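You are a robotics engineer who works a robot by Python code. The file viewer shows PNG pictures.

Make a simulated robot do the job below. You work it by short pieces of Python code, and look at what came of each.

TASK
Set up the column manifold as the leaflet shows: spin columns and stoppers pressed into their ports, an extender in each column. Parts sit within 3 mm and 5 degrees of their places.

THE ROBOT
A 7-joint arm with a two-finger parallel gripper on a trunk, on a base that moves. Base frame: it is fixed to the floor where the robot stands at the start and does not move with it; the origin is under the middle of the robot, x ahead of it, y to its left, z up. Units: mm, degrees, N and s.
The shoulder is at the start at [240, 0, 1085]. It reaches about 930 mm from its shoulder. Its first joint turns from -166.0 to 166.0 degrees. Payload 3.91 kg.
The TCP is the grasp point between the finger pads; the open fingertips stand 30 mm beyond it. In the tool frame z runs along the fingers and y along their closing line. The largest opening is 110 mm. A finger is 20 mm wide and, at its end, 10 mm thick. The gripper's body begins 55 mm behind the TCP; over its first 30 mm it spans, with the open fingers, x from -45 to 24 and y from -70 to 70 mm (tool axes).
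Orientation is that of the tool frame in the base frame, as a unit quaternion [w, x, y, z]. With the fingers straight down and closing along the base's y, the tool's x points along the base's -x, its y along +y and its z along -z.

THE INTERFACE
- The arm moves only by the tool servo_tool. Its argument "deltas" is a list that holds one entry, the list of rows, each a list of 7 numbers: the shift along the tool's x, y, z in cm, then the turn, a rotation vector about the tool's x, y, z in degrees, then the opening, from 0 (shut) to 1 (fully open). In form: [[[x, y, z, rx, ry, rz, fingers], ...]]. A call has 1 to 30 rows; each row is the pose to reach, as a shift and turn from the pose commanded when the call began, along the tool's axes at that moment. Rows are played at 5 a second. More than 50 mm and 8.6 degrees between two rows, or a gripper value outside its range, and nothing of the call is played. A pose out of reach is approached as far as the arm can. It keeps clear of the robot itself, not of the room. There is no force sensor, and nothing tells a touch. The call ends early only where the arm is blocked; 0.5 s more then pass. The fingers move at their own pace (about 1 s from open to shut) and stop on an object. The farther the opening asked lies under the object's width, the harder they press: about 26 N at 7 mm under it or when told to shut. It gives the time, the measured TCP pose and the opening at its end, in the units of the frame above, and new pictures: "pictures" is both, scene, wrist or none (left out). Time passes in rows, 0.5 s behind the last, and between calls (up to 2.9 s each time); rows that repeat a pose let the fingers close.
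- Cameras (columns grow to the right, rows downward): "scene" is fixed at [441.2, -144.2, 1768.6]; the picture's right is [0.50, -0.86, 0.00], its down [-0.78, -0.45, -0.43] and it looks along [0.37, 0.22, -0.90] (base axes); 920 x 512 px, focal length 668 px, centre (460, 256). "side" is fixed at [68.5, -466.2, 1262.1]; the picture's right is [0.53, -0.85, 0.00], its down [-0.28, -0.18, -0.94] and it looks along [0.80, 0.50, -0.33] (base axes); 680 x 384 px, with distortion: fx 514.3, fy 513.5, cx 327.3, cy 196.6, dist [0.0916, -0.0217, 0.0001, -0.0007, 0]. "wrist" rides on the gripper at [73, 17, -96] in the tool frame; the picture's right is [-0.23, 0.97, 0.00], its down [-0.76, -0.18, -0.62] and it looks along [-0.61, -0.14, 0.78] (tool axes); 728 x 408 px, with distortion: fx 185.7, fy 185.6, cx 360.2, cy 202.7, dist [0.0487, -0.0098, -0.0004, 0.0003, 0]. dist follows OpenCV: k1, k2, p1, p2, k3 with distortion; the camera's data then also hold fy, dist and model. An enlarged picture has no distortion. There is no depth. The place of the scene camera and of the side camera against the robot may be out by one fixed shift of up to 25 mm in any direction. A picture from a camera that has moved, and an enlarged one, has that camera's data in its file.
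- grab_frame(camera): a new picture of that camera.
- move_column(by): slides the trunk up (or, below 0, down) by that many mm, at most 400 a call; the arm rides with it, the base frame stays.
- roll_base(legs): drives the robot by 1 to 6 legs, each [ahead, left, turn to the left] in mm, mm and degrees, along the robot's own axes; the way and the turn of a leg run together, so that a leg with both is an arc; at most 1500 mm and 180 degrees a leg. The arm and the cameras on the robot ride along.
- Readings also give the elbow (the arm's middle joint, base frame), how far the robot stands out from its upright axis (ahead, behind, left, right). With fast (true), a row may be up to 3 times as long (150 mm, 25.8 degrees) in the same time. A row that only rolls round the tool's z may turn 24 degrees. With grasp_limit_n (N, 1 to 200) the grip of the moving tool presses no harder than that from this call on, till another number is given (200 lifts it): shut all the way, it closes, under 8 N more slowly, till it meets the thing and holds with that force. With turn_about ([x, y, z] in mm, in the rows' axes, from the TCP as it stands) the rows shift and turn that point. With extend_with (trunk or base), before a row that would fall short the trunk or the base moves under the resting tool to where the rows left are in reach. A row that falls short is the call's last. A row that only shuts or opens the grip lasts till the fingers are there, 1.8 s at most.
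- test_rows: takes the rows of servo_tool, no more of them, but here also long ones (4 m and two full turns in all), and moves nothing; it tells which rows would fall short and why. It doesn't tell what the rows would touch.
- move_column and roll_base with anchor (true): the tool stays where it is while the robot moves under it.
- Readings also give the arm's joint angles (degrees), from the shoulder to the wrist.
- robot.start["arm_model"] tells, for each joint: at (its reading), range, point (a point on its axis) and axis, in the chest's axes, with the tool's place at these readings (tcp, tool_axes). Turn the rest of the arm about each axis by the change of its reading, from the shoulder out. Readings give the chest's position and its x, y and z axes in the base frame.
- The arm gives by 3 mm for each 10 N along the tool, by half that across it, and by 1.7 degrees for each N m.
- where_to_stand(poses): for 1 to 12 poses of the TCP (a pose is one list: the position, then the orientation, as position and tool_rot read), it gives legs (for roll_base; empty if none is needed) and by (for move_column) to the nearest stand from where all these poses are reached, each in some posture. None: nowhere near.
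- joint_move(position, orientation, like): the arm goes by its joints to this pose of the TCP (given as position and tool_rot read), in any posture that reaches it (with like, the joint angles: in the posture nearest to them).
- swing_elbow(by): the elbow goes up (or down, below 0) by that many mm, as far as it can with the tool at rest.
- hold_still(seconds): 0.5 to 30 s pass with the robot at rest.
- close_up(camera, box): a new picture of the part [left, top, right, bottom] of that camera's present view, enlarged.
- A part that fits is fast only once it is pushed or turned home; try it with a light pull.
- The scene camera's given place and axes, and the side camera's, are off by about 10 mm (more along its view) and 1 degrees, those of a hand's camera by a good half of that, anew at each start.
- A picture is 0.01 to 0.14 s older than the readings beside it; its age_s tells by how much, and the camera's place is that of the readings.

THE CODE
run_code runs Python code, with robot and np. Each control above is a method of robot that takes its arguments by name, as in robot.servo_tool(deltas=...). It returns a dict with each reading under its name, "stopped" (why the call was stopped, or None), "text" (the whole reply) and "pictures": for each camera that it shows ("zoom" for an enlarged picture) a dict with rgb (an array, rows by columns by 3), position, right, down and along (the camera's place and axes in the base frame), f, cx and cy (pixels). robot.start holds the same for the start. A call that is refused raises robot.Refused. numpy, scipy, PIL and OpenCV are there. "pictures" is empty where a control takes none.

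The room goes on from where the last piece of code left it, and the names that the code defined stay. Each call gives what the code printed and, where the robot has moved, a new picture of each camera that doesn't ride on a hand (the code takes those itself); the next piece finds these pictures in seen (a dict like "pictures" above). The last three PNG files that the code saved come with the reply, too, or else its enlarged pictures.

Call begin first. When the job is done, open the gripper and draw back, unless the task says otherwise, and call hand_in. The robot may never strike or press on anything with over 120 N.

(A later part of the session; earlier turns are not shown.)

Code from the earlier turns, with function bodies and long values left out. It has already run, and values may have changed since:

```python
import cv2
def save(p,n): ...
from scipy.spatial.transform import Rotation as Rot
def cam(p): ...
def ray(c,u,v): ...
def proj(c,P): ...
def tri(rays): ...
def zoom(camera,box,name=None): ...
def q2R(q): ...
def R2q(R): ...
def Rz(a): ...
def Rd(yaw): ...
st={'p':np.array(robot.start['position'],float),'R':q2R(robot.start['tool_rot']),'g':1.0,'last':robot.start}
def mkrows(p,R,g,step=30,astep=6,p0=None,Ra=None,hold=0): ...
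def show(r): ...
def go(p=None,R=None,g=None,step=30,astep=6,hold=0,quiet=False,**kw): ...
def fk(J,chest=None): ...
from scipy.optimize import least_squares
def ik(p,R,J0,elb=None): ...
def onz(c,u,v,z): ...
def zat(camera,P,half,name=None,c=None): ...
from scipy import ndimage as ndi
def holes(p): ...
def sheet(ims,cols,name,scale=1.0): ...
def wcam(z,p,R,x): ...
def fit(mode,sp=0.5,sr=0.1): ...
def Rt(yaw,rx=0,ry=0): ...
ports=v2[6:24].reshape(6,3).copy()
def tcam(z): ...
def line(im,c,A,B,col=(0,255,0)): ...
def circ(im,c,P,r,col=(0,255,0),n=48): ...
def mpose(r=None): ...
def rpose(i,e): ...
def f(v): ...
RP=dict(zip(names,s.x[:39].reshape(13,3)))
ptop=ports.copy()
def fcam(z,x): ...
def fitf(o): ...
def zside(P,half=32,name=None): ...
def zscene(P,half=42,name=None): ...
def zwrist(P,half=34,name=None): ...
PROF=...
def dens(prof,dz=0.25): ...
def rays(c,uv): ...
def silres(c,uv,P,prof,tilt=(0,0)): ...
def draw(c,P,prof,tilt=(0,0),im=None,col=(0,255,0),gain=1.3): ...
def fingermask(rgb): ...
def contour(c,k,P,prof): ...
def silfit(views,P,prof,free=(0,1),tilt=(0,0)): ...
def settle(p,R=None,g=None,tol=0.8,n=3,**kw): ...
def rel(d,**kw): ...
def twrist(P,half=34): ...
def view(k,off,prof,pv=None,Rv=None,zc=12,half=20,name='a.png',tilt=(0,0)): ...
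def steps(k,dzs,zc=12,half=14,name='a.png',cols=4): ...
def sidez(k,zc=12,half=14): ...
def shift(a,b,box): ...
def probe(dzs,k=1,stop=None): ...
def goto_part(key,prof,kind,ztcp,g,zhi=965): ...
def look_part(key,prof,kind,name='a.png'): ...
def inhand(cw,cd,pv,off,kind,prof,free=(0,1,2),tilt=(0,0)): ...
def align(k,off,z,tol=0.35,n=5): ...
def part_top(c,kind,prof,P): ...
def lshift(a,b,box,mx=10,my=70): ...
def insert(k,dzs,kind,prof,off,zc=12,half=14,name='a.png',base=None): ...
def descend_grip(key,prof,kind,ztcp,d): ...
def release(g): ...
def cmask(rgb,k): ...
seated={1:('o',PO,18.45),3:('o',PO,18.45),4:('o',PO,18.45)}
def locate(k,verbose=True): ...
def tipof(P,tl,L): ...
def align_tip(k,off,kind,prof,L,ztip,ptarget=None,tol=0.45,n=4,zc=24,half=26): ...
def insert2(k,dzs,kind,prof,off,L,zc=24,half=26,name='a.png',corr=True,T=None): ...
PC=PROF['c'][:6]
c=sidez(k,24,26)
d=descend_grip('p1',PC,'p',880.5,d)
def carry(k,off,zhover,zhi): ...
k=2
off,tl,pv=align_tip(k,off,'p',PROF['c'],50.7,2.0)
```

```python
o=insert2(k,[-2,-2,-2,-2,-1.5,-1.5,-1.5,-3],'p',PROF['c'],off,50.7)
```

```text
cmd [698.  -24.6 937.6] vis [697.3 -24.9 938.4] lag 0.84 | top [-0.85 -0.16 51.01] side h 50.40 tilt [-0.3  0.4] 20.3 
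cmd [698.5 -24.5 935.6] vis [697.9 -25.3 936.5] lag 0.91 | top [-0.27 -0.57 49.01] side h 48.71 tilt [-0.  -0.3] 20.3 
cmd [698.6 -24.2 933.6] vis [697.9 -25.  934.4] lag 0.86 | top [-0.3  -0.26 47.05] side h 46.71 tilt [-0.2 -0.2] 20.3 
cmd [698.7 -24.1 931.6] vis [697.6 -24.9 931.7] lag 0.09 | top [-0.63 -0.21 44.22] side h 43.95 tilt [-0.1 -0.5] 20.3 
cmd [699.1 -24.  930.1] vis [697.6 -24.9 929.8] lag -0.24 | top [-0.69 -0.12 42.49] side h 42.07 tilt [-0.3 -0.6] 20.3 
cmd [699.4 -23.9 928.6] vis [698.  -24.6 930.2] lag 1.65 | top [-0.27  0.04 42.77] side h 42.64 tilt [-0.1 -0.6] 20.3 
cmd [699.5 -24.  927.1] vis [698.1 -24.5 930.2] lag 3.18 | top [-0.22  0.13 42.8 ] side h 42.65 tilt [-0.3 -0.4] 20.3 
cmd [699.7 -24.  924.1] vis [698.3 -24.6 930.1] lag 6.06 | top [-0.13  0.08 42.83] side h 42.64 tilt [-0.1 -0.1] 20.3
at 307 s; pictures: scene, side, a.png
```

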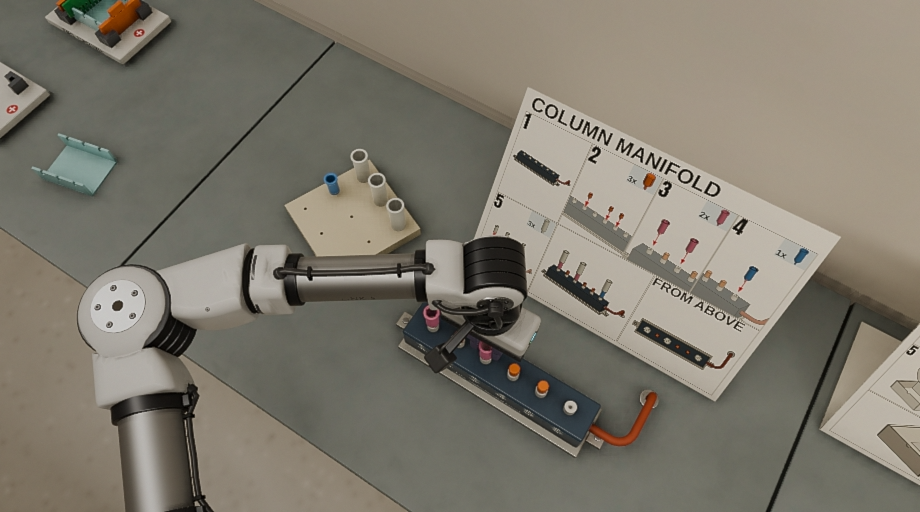

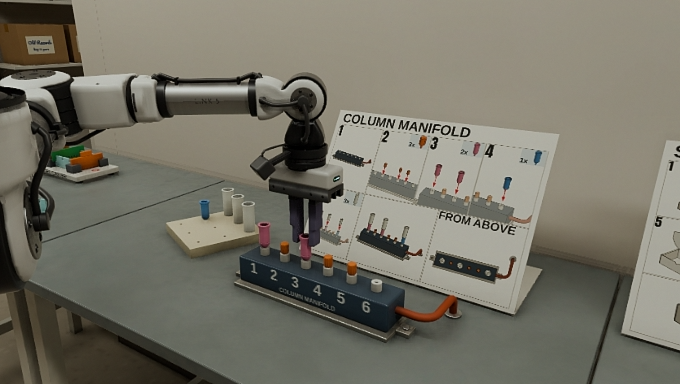

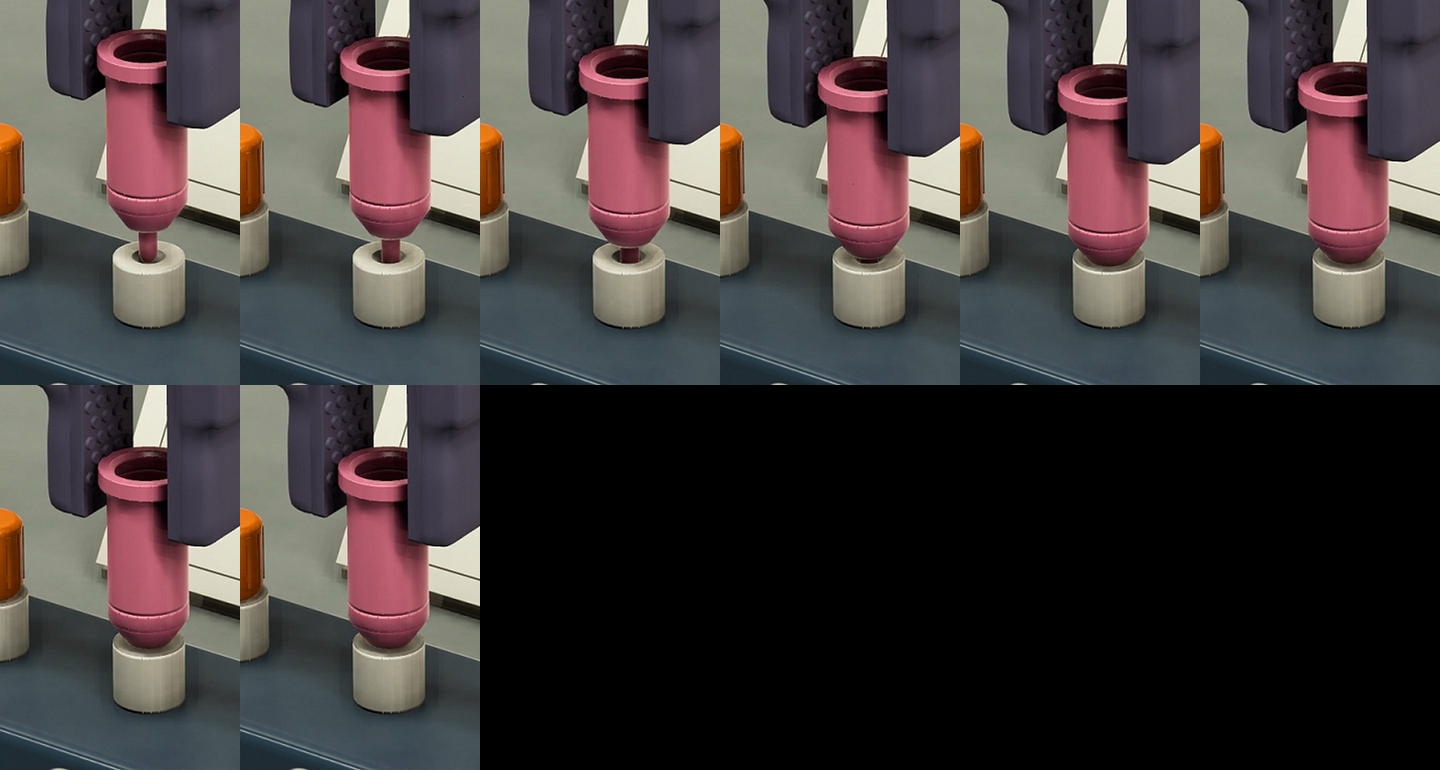

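```python
rel((-0.6,-0.2,0),quiet=True)
o=insert2(k,[5.5,0.9,0.7],'p',PROF['c'],off,50.7,corr=False,name='c.png')
assert abs(o[-1][2]-871.1-42.6)<0.3
rel((0,0,-3.5),step=2,hold=1,quiet=True);rel((0,0,1.7),step=2,hold=1,quiet=True)
go(g=0.37,hold=3,quiet=True);rel((0,0,25),step=8,quiet=True)
c=sidez(k,24,26);save(c,'b.png')
print('after release',np.array(part_top(c,'p',PC,ptop[k]+(0,0,42.5)))-(0,871.1))
seated[2]=('p',PC,42.55)
d=goto_part('b',PC,'b',880.5,0.37,zhi=985)
d=descend_grip('b',PC,'b',880.5,d)
```

```text
cmd [699.1 -24.2 929.6] vis [698.3 -24.5 930.1] lag 0.57 | top [-0.12  0.11 42.79] side h 42.64 tilt [-0.3 -0.3] 20.4 
cmd [699.1 -24.2 930.5] vis [698.3 -24.5 930.1] lag -0.33 | top [-0.06  0.05 42.71] side h 42.64 tilt [-0.  -0.4] 20.4 
cmd [699.1 -24.2 931.2] vis [698.3 -24.5 930.2] lag -1.00 | top [-0.02  0.07 42.71] side h 42.65 tilt [-0.1 -0.2] 20.4 
after release [-0.2536006  42.64058402]
t 320.0 pos [829.7, 333.0, 911.0] cmd [832.  334.  911.7] rot err [ 0.   -0.23 -0.11] open 40.4 stop None elbow [476.1, 276.6, 1095.9] J [-55.1, 92.6, 87.8, 51.3, -90.7, -93.2, 3.8] chest [140.1, 0.2, 1078.5]
part minus tcp [  0.8   -0.93 -48.4 ] fit 0.28
t 321.5 pos [831.3, 333.0, 880.4] cmd [832.4 333.5 880.5] rot err [ 0.   -0.23 -0.11] open 40.4 stop None elbow [474.0, 276.0, 1074.1] J [-55.3, 89.9, 88.3, 51.7, -88.9, -91.2, 3.7] chest [140.1, 0.2, 1078.5]
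part minus tcp [  1.91  -1.39 -17.8 ] fit 0.41
part minus tcp [ -0.07  -0.85 -16.5 ] fit 0.27
part minus tcp [ -0.69   0.31 -16.5 ] fit 0.44
at 323 s; pictures: scene, side, c.png, b.png, a.png
```

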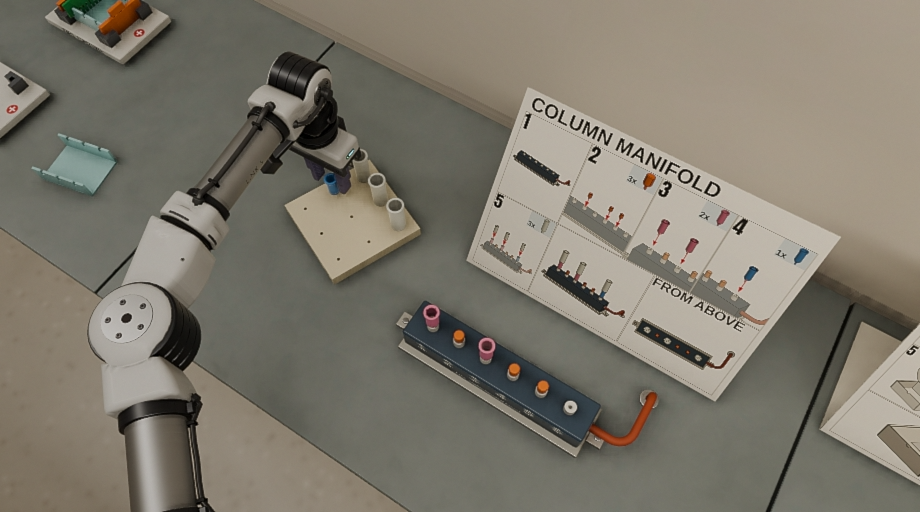

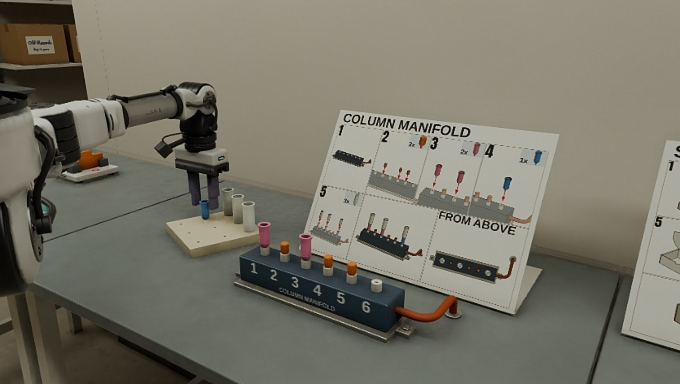

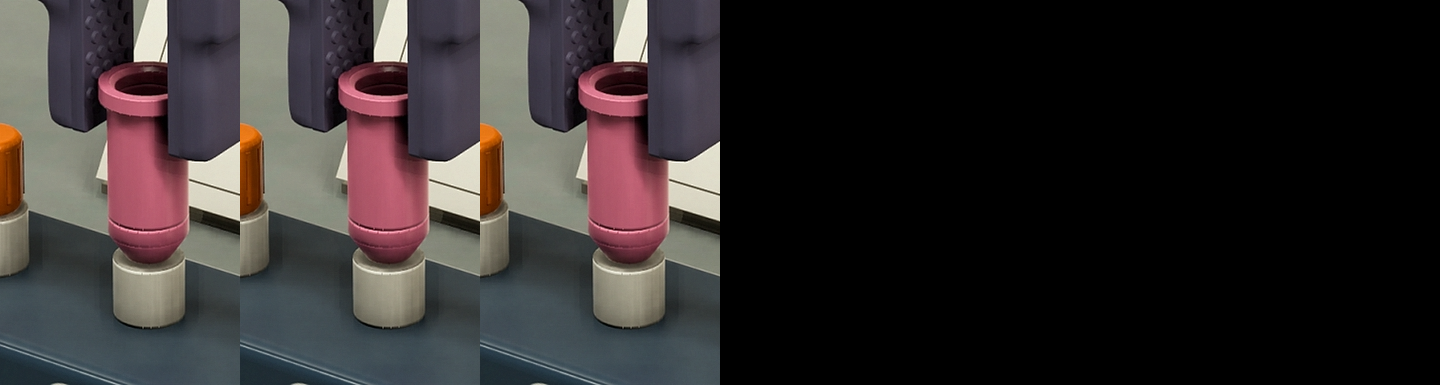

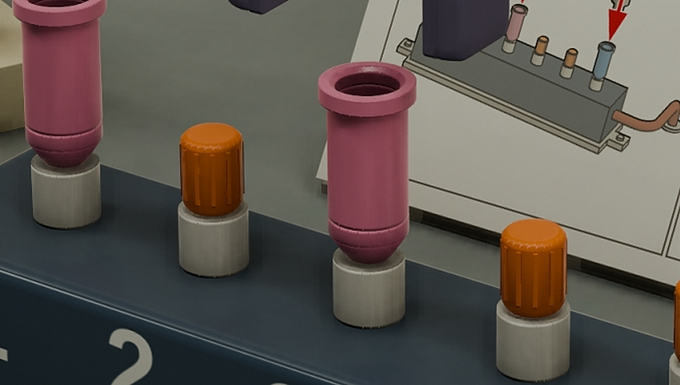

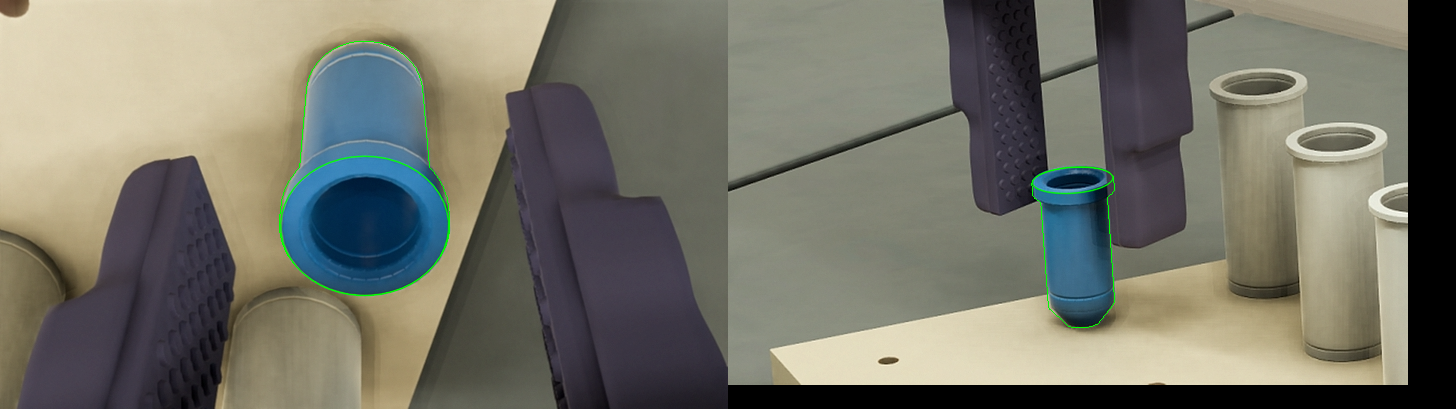

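```python
k=5;off=np.array([d[0]-0.7,0,-16.8])
carry(k,off,950,1010)
pv,Rv,_=locate(k);cw,cd=view(k,off,PROF['c'],pv,Rv,zc=28,half=28)
for c,pts in ((cw,[(360,140),(310,150),(400,130),(360,200),(290,260),(250,60),(450,100),(600,60)]),(cd,[(360,120),(335,130),(360,210),(360,235),(250,300),(450,330)])):
    h=cv2.cvtColor(cv2.GaussianBlur(c['rgb'],(0,0),1),cv2.COLOR_RGB2HSV);print([(p,h[p[1],p[0]].tolist()) for p in pts])
```

```text
t 325.1 pos [832.5, 333.0, 879.1] cmd [833.3 332.2 880.5] rot err [ 0.   -0.23 -0.11] open 20.6 stop None elbow [475.2, 274.3, 1075.3] J [-55.1, 89.9, 88.2, 51.7, -88.8, -91.2, 3.5] chest [140.1, 0.2, 1078.5]
t 334.4 pos [694.4, -157.6, 951.2] cmd [ 693.7 -156.9  950. ] rot err [-0.11 -0.23 -0.11] open 20.6 stop None elbow [547.9, 175.8, 1140.0] J [-35.1, 99.8, 85.5, 106.7, -100.6, -91.3, -72.0] chest [140.8, 0.1, 1074.6]
holes [] sil [3, 4, 5] corr [-0.26 -0.23 -1.01 -0.12  0.01 -0.03] res 0.18
tool [ 694.14 -157.83  950.19] part top minus port top [ 0.42 -0.88 62.29]
[((360, 140), [102, 190, 117]), ((310, 150), [104, 148, 131]), ((400, 130), [102, 174, 114]), ((360, 200), [102, 178, 153]), ((290, 260), [102, 218, 76]), ((250, 60), [103, 81, 66]), ((450, 100), [102, 76, 57]), ((600, 60), [13, 241, 129])]
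[((360, 120), [101, 201, 109]), ((335, 130), [107, 76, 107]), ((360, 210), [85, 25, 61]), ((360, 235), [36, 27, 93]), ((250, 300), [98, 52, 59]), ((450, 330), [100, 55, 56])]
at 334 s; pictures: scene, side, a.png
```

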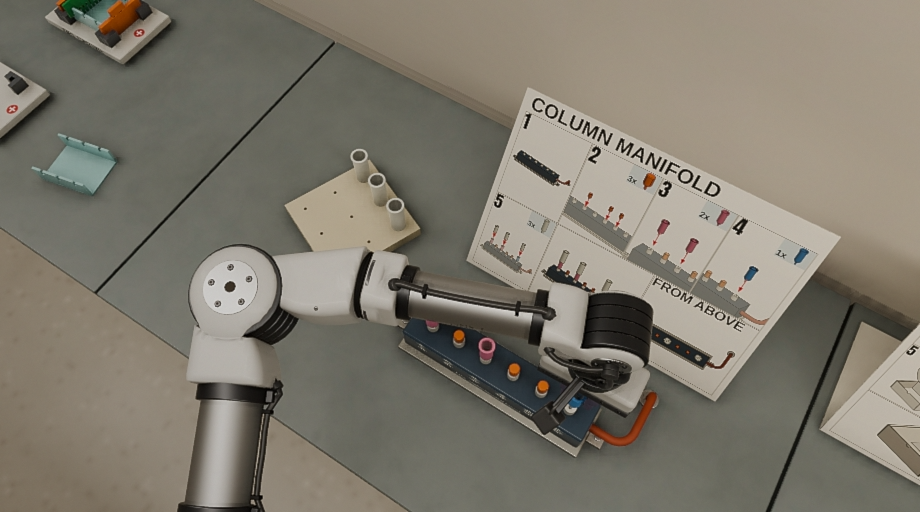

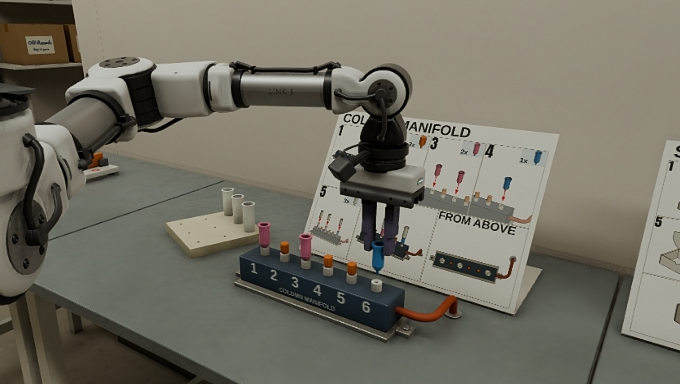

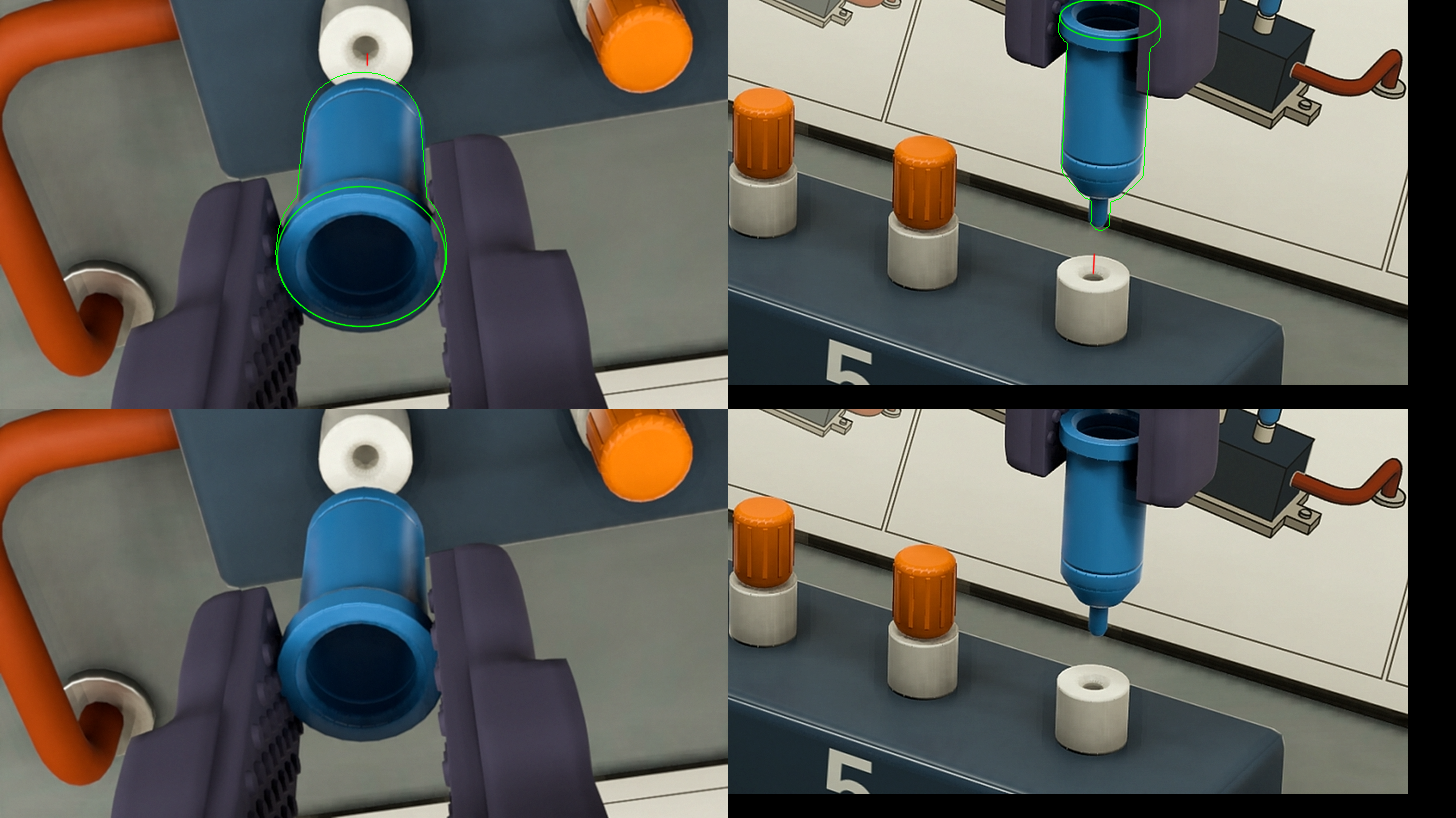

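```python
_cm=cmask
def cmask(rgb,k):
    if k!='b': return _cm(rgb,k)
    im=cv2.GaussianBlur(rgb,(0,0),0.8);h=cv2.cvtColor(im,cv2.COLOR_RGB2HSV).astype(int);H,S_,V=h[...,0],h[...,1],h[...,2]
    return (H>=90)&(H<=110)&(((S_>112)&(V>22))|((V>85)&(S_>55)))
ims=[]
for c in (cw,cd):
    uv=contour(c,'b',pv+off,PROF['c']);im=c['rgb'].copy()
    for u,v in uv: im[int(v),int(u)]=(0,255,0)
    ims.append(im)
sheet(ims,2,'a.png')
off,tl,pv=align_tip(k,off,'b',PROF['c'],50.7,2.5,zc=27,half=27)
```

```text
in hand [ -1.33  -0.03 -15.95] tilt [0.8 0.1] res 0.17 [418, 365]
   tip err [-0.4   0.28 -9.93] cmd [ 693.7 -156.9  950. ] vis [ 694.1 -157.9  950.2]
in hand [ -1.36   0.05 -16.14] tilt [ 0.8 -0.9] res 0.22 [411, 320]
   tip err [-0.57  0.5  -0.91] cmd [ 693.4 -156.7  941.1] vis [ 693.5 -158.2  941.3]
in hand [ -1.64   0.28 -15.75] tilt [ 0.3 -0.5] res 0.21 [391, 335]
   tip err [ 0.92 -0.52 -0.86] cmd [ 693.  -156.3  940.4] vis [ 692.6 -156.9  940.9]
in hand [ -1.39   0.13 -16.03] tilt [ 0.6 -0.7] res 0.22 [413, 332]
   tip err [ 0.45 -0.72  0.42] cmd [ 693.6 -156.7  939.8] vis [ 692.6 -156.9  939.9]
in hand [ -1.44   0.14 -15.79] tilt [ 0.4 -0.3] res 0.24 [422, 371]
   tip err [-0.52 -0.17  0.3 ] cmd [ 693.9 -157.2  940.1] vis [ 694.  -157.3  939.8]
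tool [ 694.02 -157.27  939.79] part top minus port top [ 0.25 -0.19 52.9 ]
at 338 s; pictures: scene, side, a.png, b.png
```

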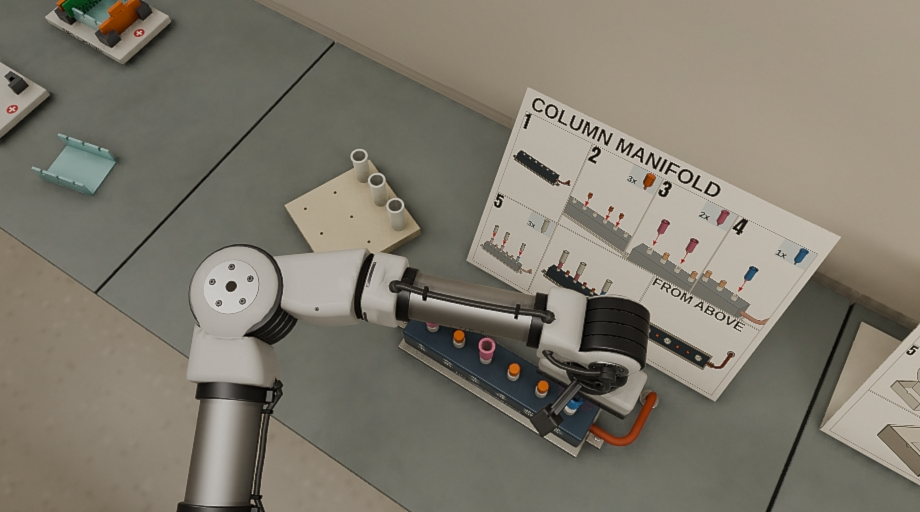

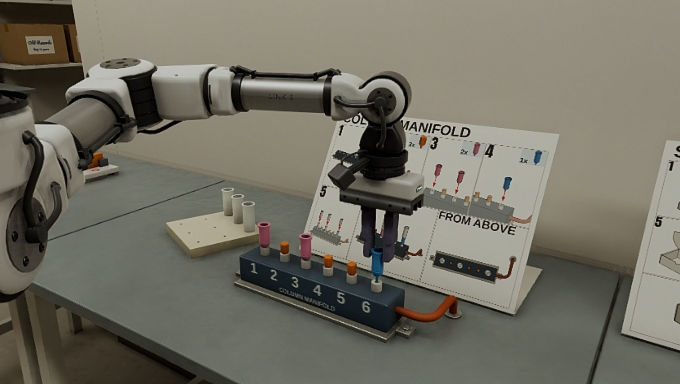

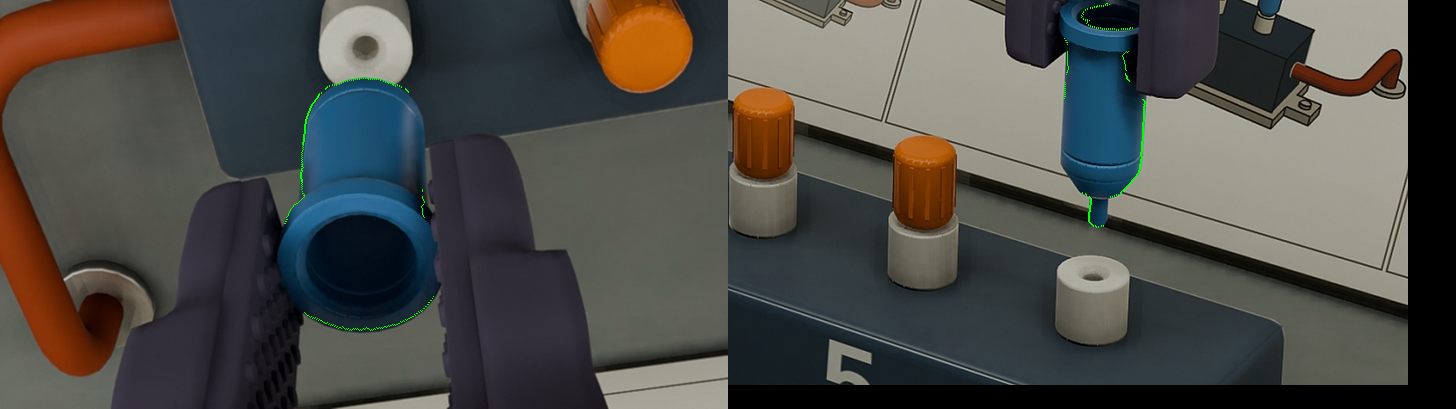

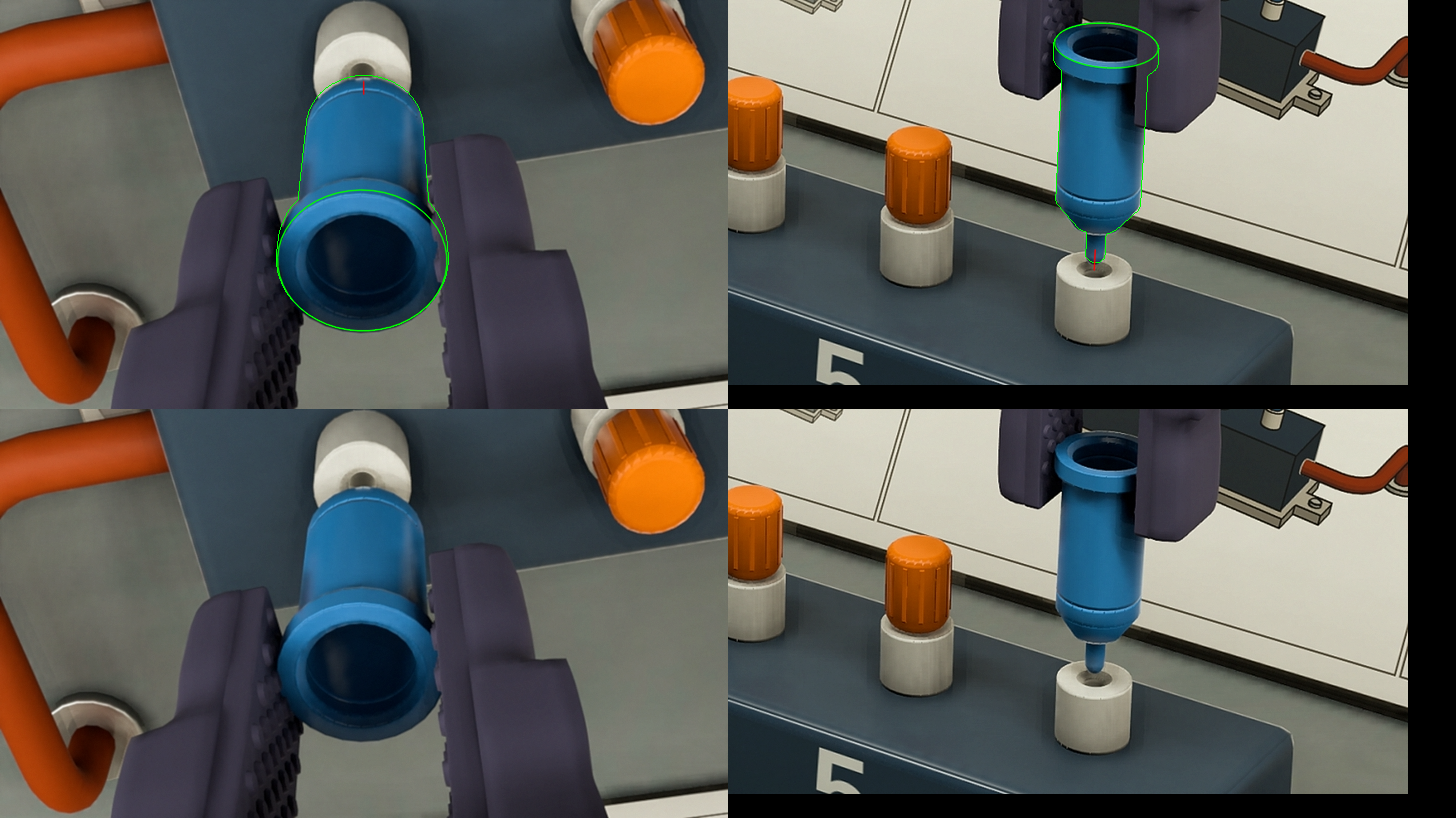

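```python
rel((-0.3,0,0),quiet=True)
o=insert2(k,[-2,-2,-2,-2,-1.5,-1.5,-1.5,-3.5],'b',PROF['c'],off,50.7,zc=27,half=27)
```

```text
cmd [ 693.6 -157.2  938.1] vis [ 694.  -157.2  938.4] lag 0.29 | top [ 0.71 -0.36 50.66] side h 50.94 tilt [ 1.1 -0.9] 20.6 
cmd [ 693.3 -157.   936.1] vis [ 693.  -157.8  936.3] lag 0.22 | top [-0.78 -0.99 49.25] side h 48.24 tilt [ 0.9 -1.2] 20.6 
cmd [ 693.7 -156.5  934.1] vis [ 693.  -157.3  933.5] lag -0.60 | top [-1.02 -0.68 46.52] side h 46.84 tilt [ 1.4 -1.9] 20.6 
cmd [ 694.2 -156.2  932.1] vis [ 693.  -157.4  932.7] lag 0.61 | top [-1.1  -0.14 45.93] side h 44.87 tilt [ 0.3 -1.4] 20.6 
cmd [ 694.7 -156.1  930.6] vis [ 693.6 -157.5  929.7] lag -0.93 | top [-0.7  -0.26 43.07] side h 42.88 tilt [ 0.1 -1. ] 20.6 
cmd [ 695.  -156.   929.1] vis [ 693.6 -157.4  929.7] lag 0.57 | top [-0.26 -0.77 42.54] side h 42.88 tilt [ 1.2 -1. ] 20.6 
cmd [ 695.1 -155.6  927.6] vis [ 693.6 -157.2  929.4] lag 1.82 | top [-0.81 -0.23 42.91] side h 41.95 tilt [ 0.5 -1.5] 20.6 
cmd [ 695.6 -155.5  924.1] vis [ 693.6 -157.2  929.5] lag 5.36 | top [-0.5  -0.28 42.72] side h 42.84 tilt [ 0.4 -1.1] 20.6
at 346 s; pictures: scene, side, a.png
```

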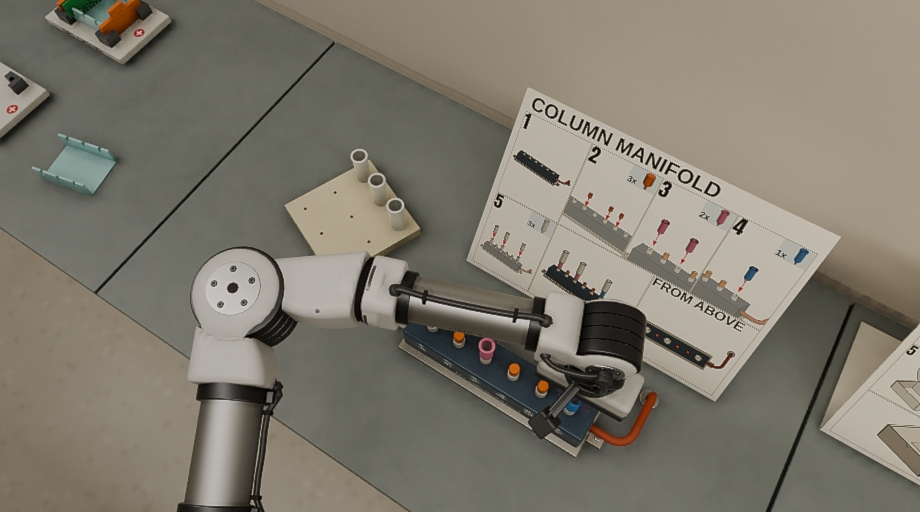

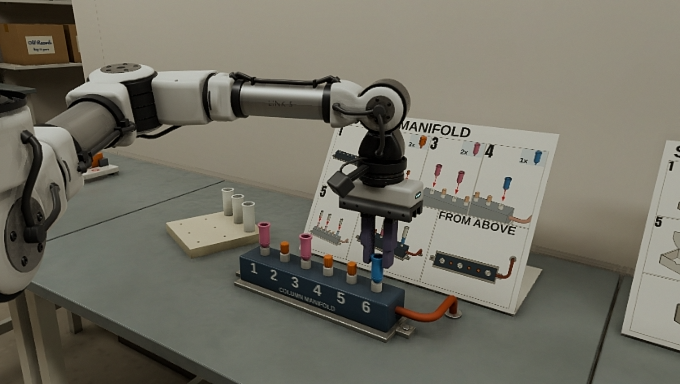

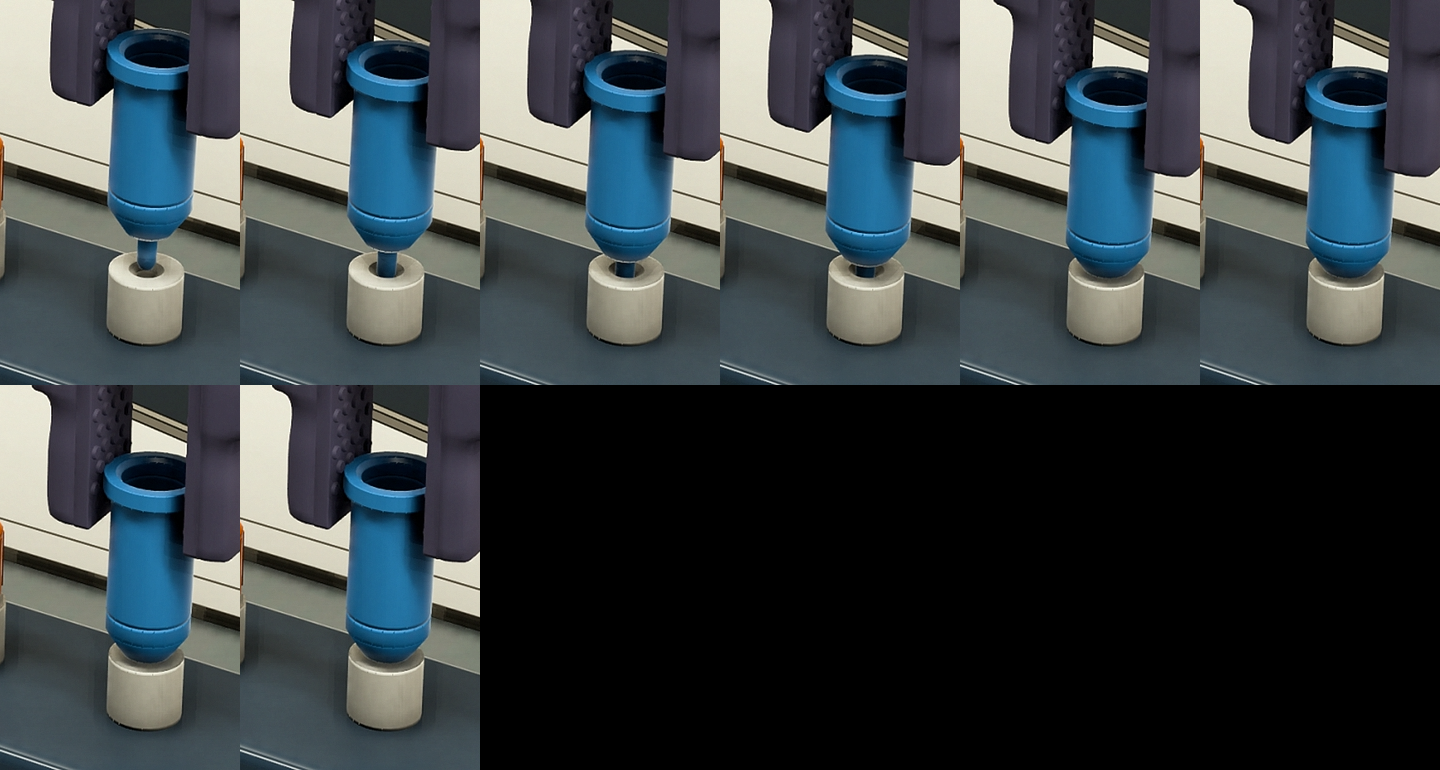

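```python
ref=zside(ptop[k]+(0,0,12),14);kz=(proj(ref,ptop[k]+(0,0,9))-proj(ref,ptop[k]+(0,0,10)))[1]
u,v=proj(ref,ptop[k]+(0,0,7)).astype(int);box=(u-70,v-30,u+70,v+45)
def probe2(moves,zc=12,half=14,name='a.png'):
    ims=[];res=[]
    for m in moves:
        r=rel(m if np.ndim(m) else (0,0,m),step=1.5,hold=2,quiet=True);c=zside(ptop[k]+(0,0,zc),half)
        b=lshift(ref,c,box,14,50);pv,_,_=locate(k,False)
        print('cmd',st['p'].round(1),'vis',pv.round(1),'lag %.2f'%(pv[2]-st['p'][2]),'part dz %.2f du %d'%(-b[1]/kz,b[0]),r['stopped'] or '');res.append(-b[1]/kz)
        ims.append(np.clip(c['rgb'][:,190:510]*1.4,0,255).astype(np.uint8))
        if r['stopped']: break
    sheet(ims[-8:],4,name);return res
probe2([(-1.6,-1.4,0),5.4,0.9,0.7])
```

```text
cmd [ 694.  -156.9  924.1] vis [ 693.4 -157.2  929.9] lag 5.75 part dz -0.01 du 0 
cmd [ 694.  -156.9  929.5] vis [ 693.5 -157.2  929.6] lag 0.12 part dz 0.02 du 0 
cmd [ 694.  -156.9  930.4] vis [ 693.4 -157.3  929.8] lag -0.60 part dz 0.01 du 0 
cmd [ 694.  -156.9  931.1] vis [ 693.4 -157.3  929.8] lag -1.31 part dz -0.00 du 0
at 350 s; pictures: scene, side, a.png
```

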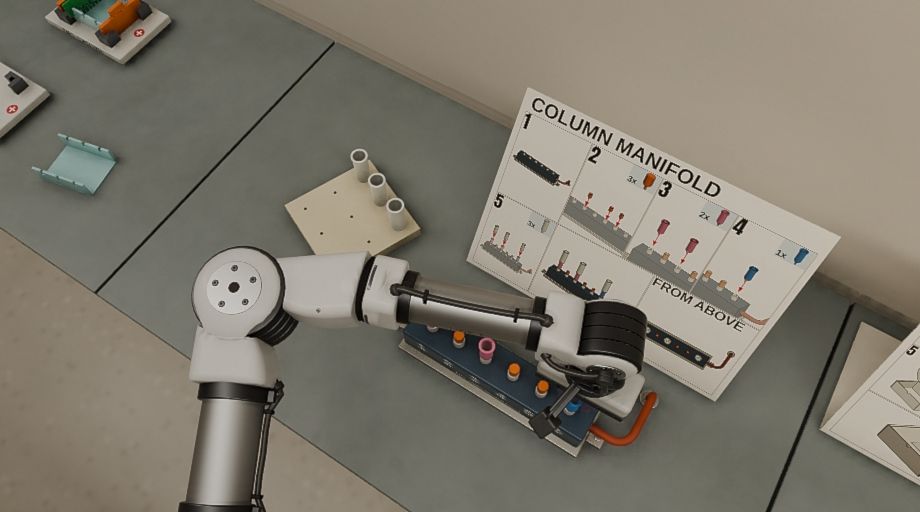

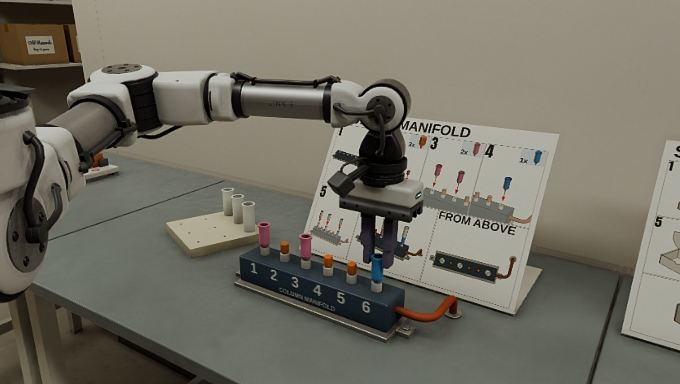

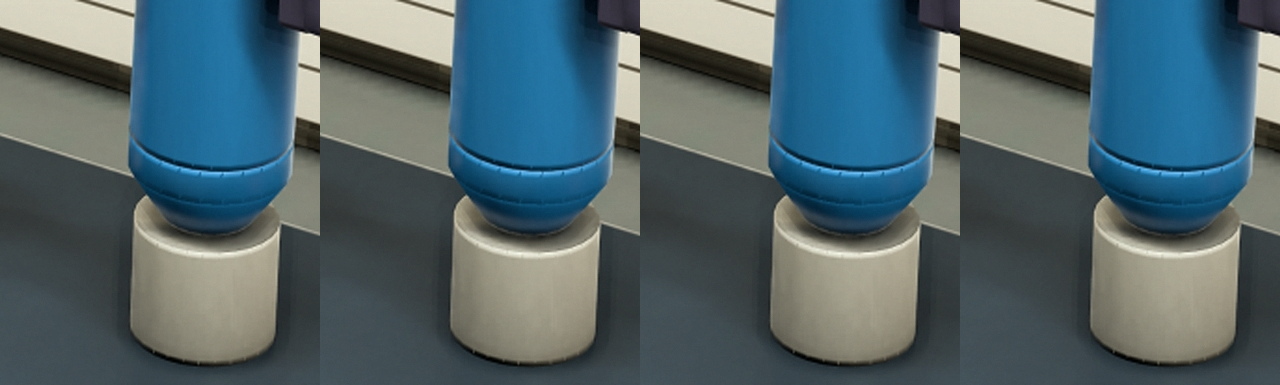

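```python
rel((0,0,-3.5),step=2,hold=1,quiet=True);rel((0,0,1.7),step=2,hold=1,quiet=True)
go(g=0.37,hold=3,quiet=True);rel((0,0,25),step=8,quiet=True)
c=zside(ptop[k]+(0,0,12),14);b=lshift(ref,c,box,14,50);print('after release',b[0],-b[1]/kz)
go((st['p'][0],st['p'][1],990),quiet=True)
# reference pictures of every seated part, for later checks
REF={j:zside(ptop[j]+(0,0,12),14) for j in range(6)}
P=RP['e3']
go((P[0],P[1],990),g=0.42,quiet=True)
REF={j:zside(ptop[j]+(0,0,12),14) for j in range(6)}
sheet([np.clip(REF[j]['rgb'][:,230:490]*1.4,0,255).astype(np.uint8) for j in range(6)],6,'b.png')
settle((P[0],P[1],928),step=20,n=1)
cw=zwrist(P+(0,0,-15),40);cd=zside(P+(0,0,-15),28)
sheet([draw(cw,P,PROF['e'],gain=1),draw(cd,P,PROF['e']),cw['rgb'],cd['rgb']],2,'a.png')
```

```text
after release -1 -0.034614927019524414
t 359.9 pos [832.4, 211.9, 927.2] cmd [833.4 211.3 926.2] rot err [ 0.    0.   -0.11] open 46.3 stop None elbow [476.9, 270.5, 1104.5] J [-54.5, 94.8, 87.5, 69.5, -93.6, -94.0, -15.1] chest [139.2, 0.3, 1073.1]
at 360 s; pictures: scene, side, b.png, a.png
```

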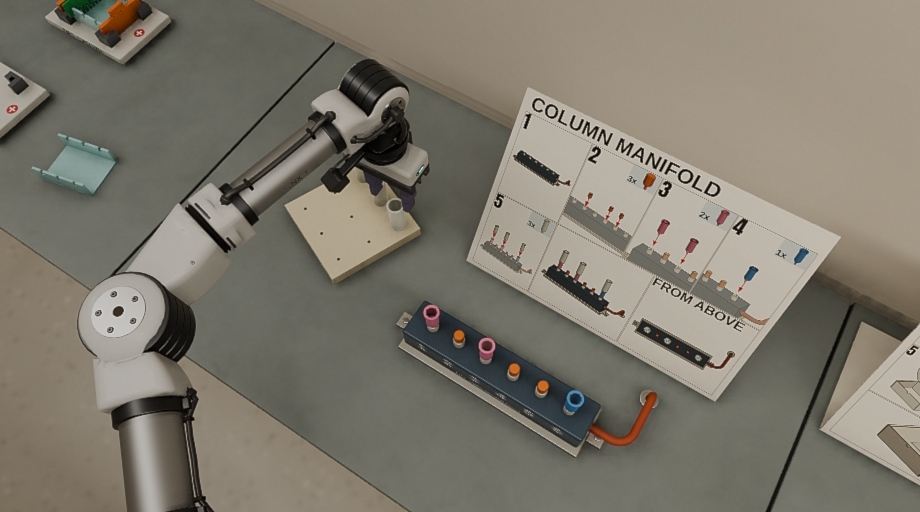

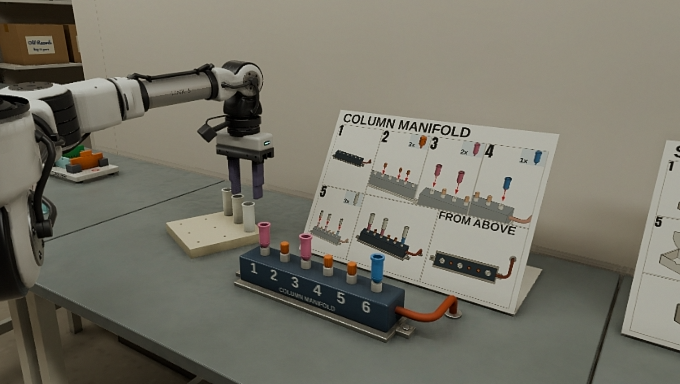

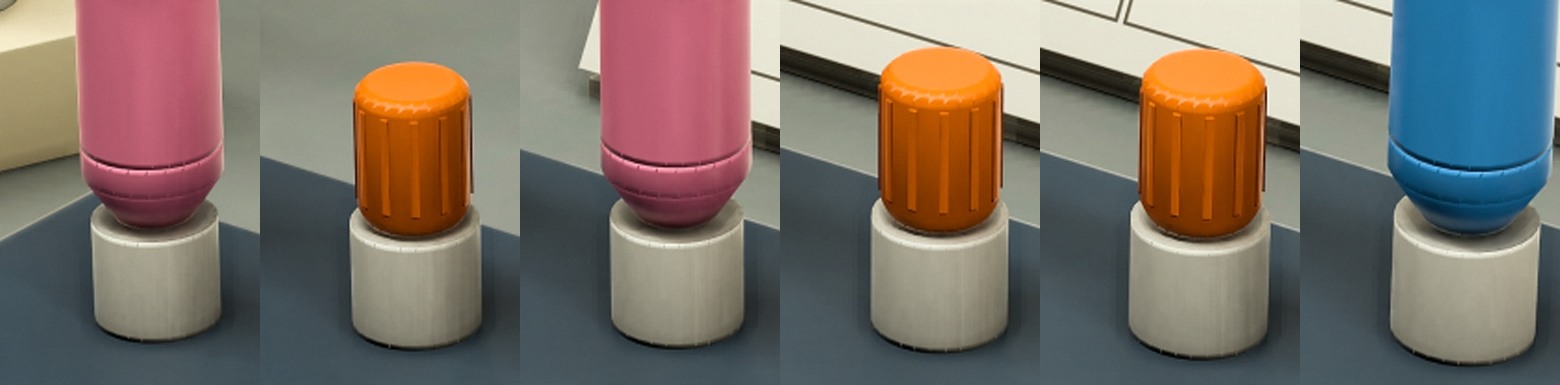

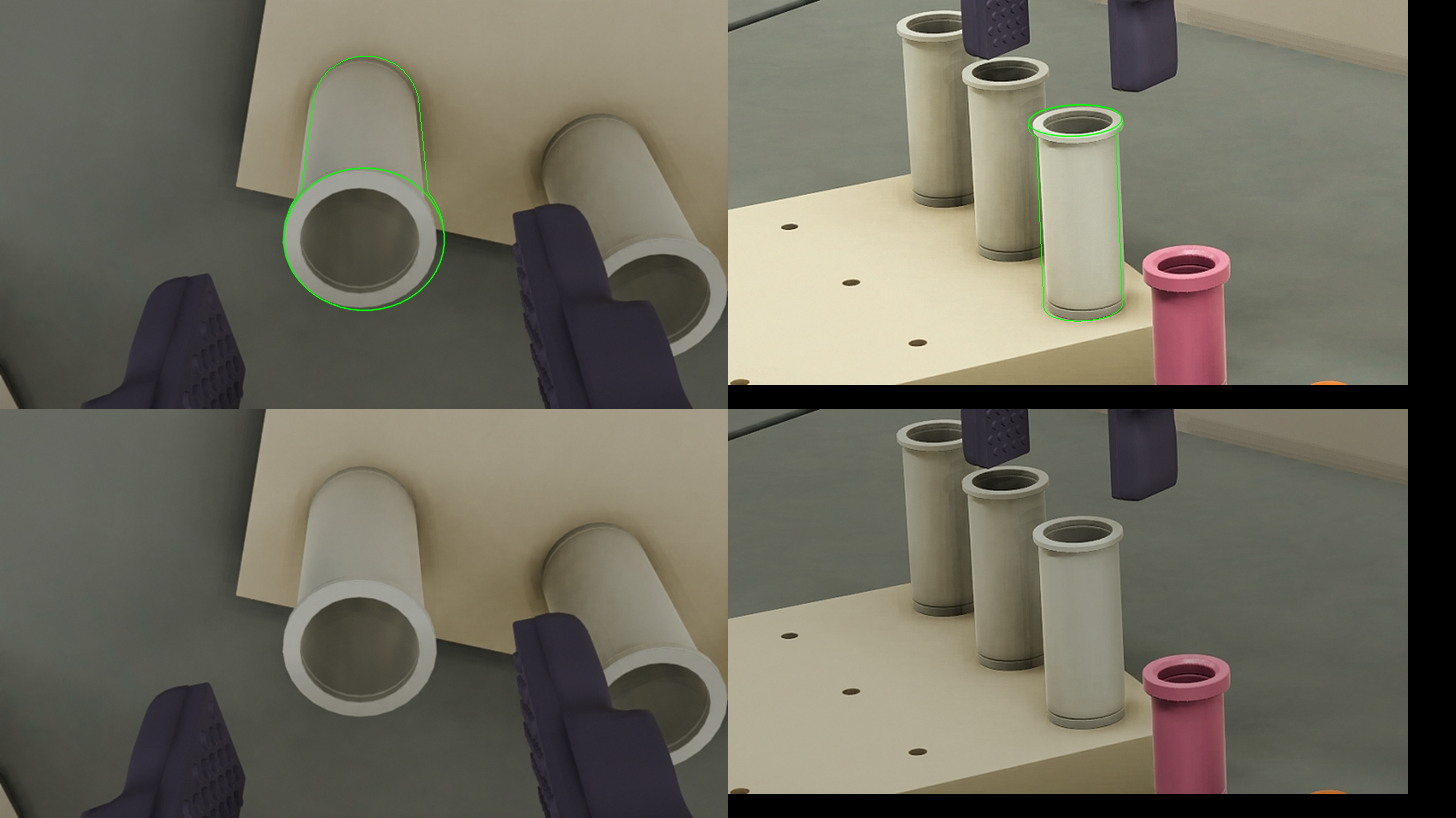

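```python
PE=[(0,13.4),(-2,13.5),(-2.1,12),(-60,12)];RI=10.45
def Qt(t): return Rot.from_rotvec([t[0],t[1],0],degrees=True).as_matrix()
def ringpx(c,P,tilt,z,r,n=96):
    a=np.linspace(0,2*np.pi,n,endpoint=False);X=(np.c_[r*np.cos(a),r*np.sin(a),np.full(n,z)])@Qt(tilt).T+P-c['position']
    return np.c_[c['cx']+c['f']*(X@c['right'])/(X@c['along']),c['cy']+c['f']*(X@c['down'])/(X@c['along'])]
def search(c,pts,nrm,w,thr=2.0,sign=0):
    im=cv2.GaussianBlur(c['rgb'].astype(np.float32),(0,0),1.0);H,W=im.shape[:2]
    bad=ndi.binary_dilation(ndi.binary_opening(fingermask(c['rgb']),iterations=2),iterations=4)
    t=np.arange(-w,w+.01,0.5);X=(pts[:,None]+t[None,:,None]*nrm[:,None]).astype(np.float32)
    v=cv2.remap(im,X[...,0],X[...,1],cv2.INTER_LINEAR);g=(v[:,2:]-v[:,:-2])
    g=np.linalg.norm(g,axis=2)/1.73 if sign==0 else sign*g.mean(2)
    i=g.argmax(1);ok=(g.max(1)>thr)&(i>0)&(i<g.shape[1]-1)
    e=X[np.arange(len(pts)),i+1].astype(float)
    ok&=(e[:,0]>3)&(e[:,0]<W-4)&(e[:,1]>3)&(e[:,1]<H-4)
    ok&=~bad[np.clip(e[:,1].astype(int),0,H-1),np.clip(e[:,0].astype(int),0,W-1)]
    ok&=~bad[np.clip(pts[:,1].astype(int),0,H-1),np.clip(pts[:,0].astype(int),0,W-1)]
    return e[ok]
def edges(c,P,prof,tilt,wmm,zmin=-999):
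    s=c['f']/((P-c['position'])@c['along']);m=np.zeros(c['rgb'].shape[:2],np.uint8)
    for p,q in zip(prof[:-1],prof[1:]):
        cv2.fillConvexPoly(m,cv2.convexHull(np.round(np.r_[ringpx(c,P,tilt,*p),ringpx(c,P,tilt,*q)]*16).astype(np.int32)),1,cv2.LINE_8,4)
    cs=max(cv2.findContours(m,cv2.RETR_EXTERNAL,cv2.CHAIN_APPROX_NONE)[0],key=len)[::3,0]
    b=cv2.GaussianBlur(m.astype(np.float32),(0,0),3);gy,gx=np.gradient(b);n=-np.c_[gx[cs[:,1],cs[:,0]],gy[cs[:,1],cs[:,0]]];L=np.linalg.norm(n,axis=1);ok=L>0.05
    sil=search(c,cs[ok].astype(float),n[ok]/L[ok,None],wmm*s)
    a=ringpx(c,P,tilt,0,RI);n=ringpx(c,P,tilt,0,RI+1)-a;L=np.linalg.norm(n,axis=1,keepdims=True)
    return sil,search(c,a,n/L,wmm*s,sign=1)
def ringres(c,uv,P,tilt,r):
    Q=Qt(tilt);o=Q.T@(c['position']-P);d=rays(c,uv)@Q;t=-o[2]/d[:,2]
    return np.hypot(o[0]+t*d[:,0],o[1]+t*d[:,1])-r
def efit(cams,P,prof,free,tilt=(0,0),ws=(2.5,1.2,0.7),ring=(True,False)):
    x=np.r_[P,tilt].astype(float);free=list(free)
    for w in ws:
        E=[edges(c,x[:3],prof,x[3:],w) for c in cams]
        def f(v):
            y=x.copy();y[free]=v
            return np.concatenate([silres(c,e[0],y[:3],prof,y[3:]) for c,e in zip(cams,E)]+[ringres(c,e[1],y[:3],y[3:],RI) for c,e,rg in zip(cams,E,ring) if rg])
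        s=least_squares(f,x[free],loss='soft_l1',f_scale=0.3);s=least_squares(f,s.x,loss='cauchy',f_scale=0.2);x[free]=s.x
    return x,np.median(np.abs(s.fun)),E
def edraw(c,x,prof,E,gain=1.2):
    im=draw(c,x[:3],prof,x[3:],gain=gain)
    for e in E:
        for u,v in e: im[int(round(v)),int(round(u))]=(255,0,0)
    return im
def look_e(key):
    P=RP[key];cw=zwrist(P+(0,0,-15),40);cd=zside(P+(0,0,-15),28)
    x,e,E=efit([cw],P,PE,(0,1));d=x[:3]-np.array(st['last']['position']);print('part minus tcp',d.round(2),'fit',round(e,2))
    sheet([edraw(cw,x,PE,E[0]),draw(cd,P,PE)],2,'a.png');return d
for kk in ('e1','e2','e3'): RP[kk][2]=881.0
def grip_e(key,ztcp=898):
    d=look_e(key)
    rel((d[0]*0.5,d[1]*0.6,ztcp-st['p'][2]),step=8,hold=3)
    for i in range(4):
        d=look_e(key)
        if (abs(d[1])<0.5 and abs(d[0])<1.5) or i==3: break
        rel((d[0]*0.5,d[1]*0.7,0),hold=3,quiet=True)
    return d
d=grip_e('e3')
```

```text
part minus tcp [  0.03  -2.15 -46.2 ] fit 0.07
t 361.4 pos [831.8, 209.4, 898.6] cmd [833.4 210.  898. ] rot err [ 0.    0.   -0.11] open 46.3 stop None elbow [476.0, 273.8, 1090.7] J [-54.7, 92.4, 88.4, 70.4, -91.7, -92.2, -15.7] chest [139.2, 0.3, 1073.1]
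part minus tcp [ -0.49   0.16 -17.6 ] fit 0.08
at 361 s; pictures: scene, side, a.png
```

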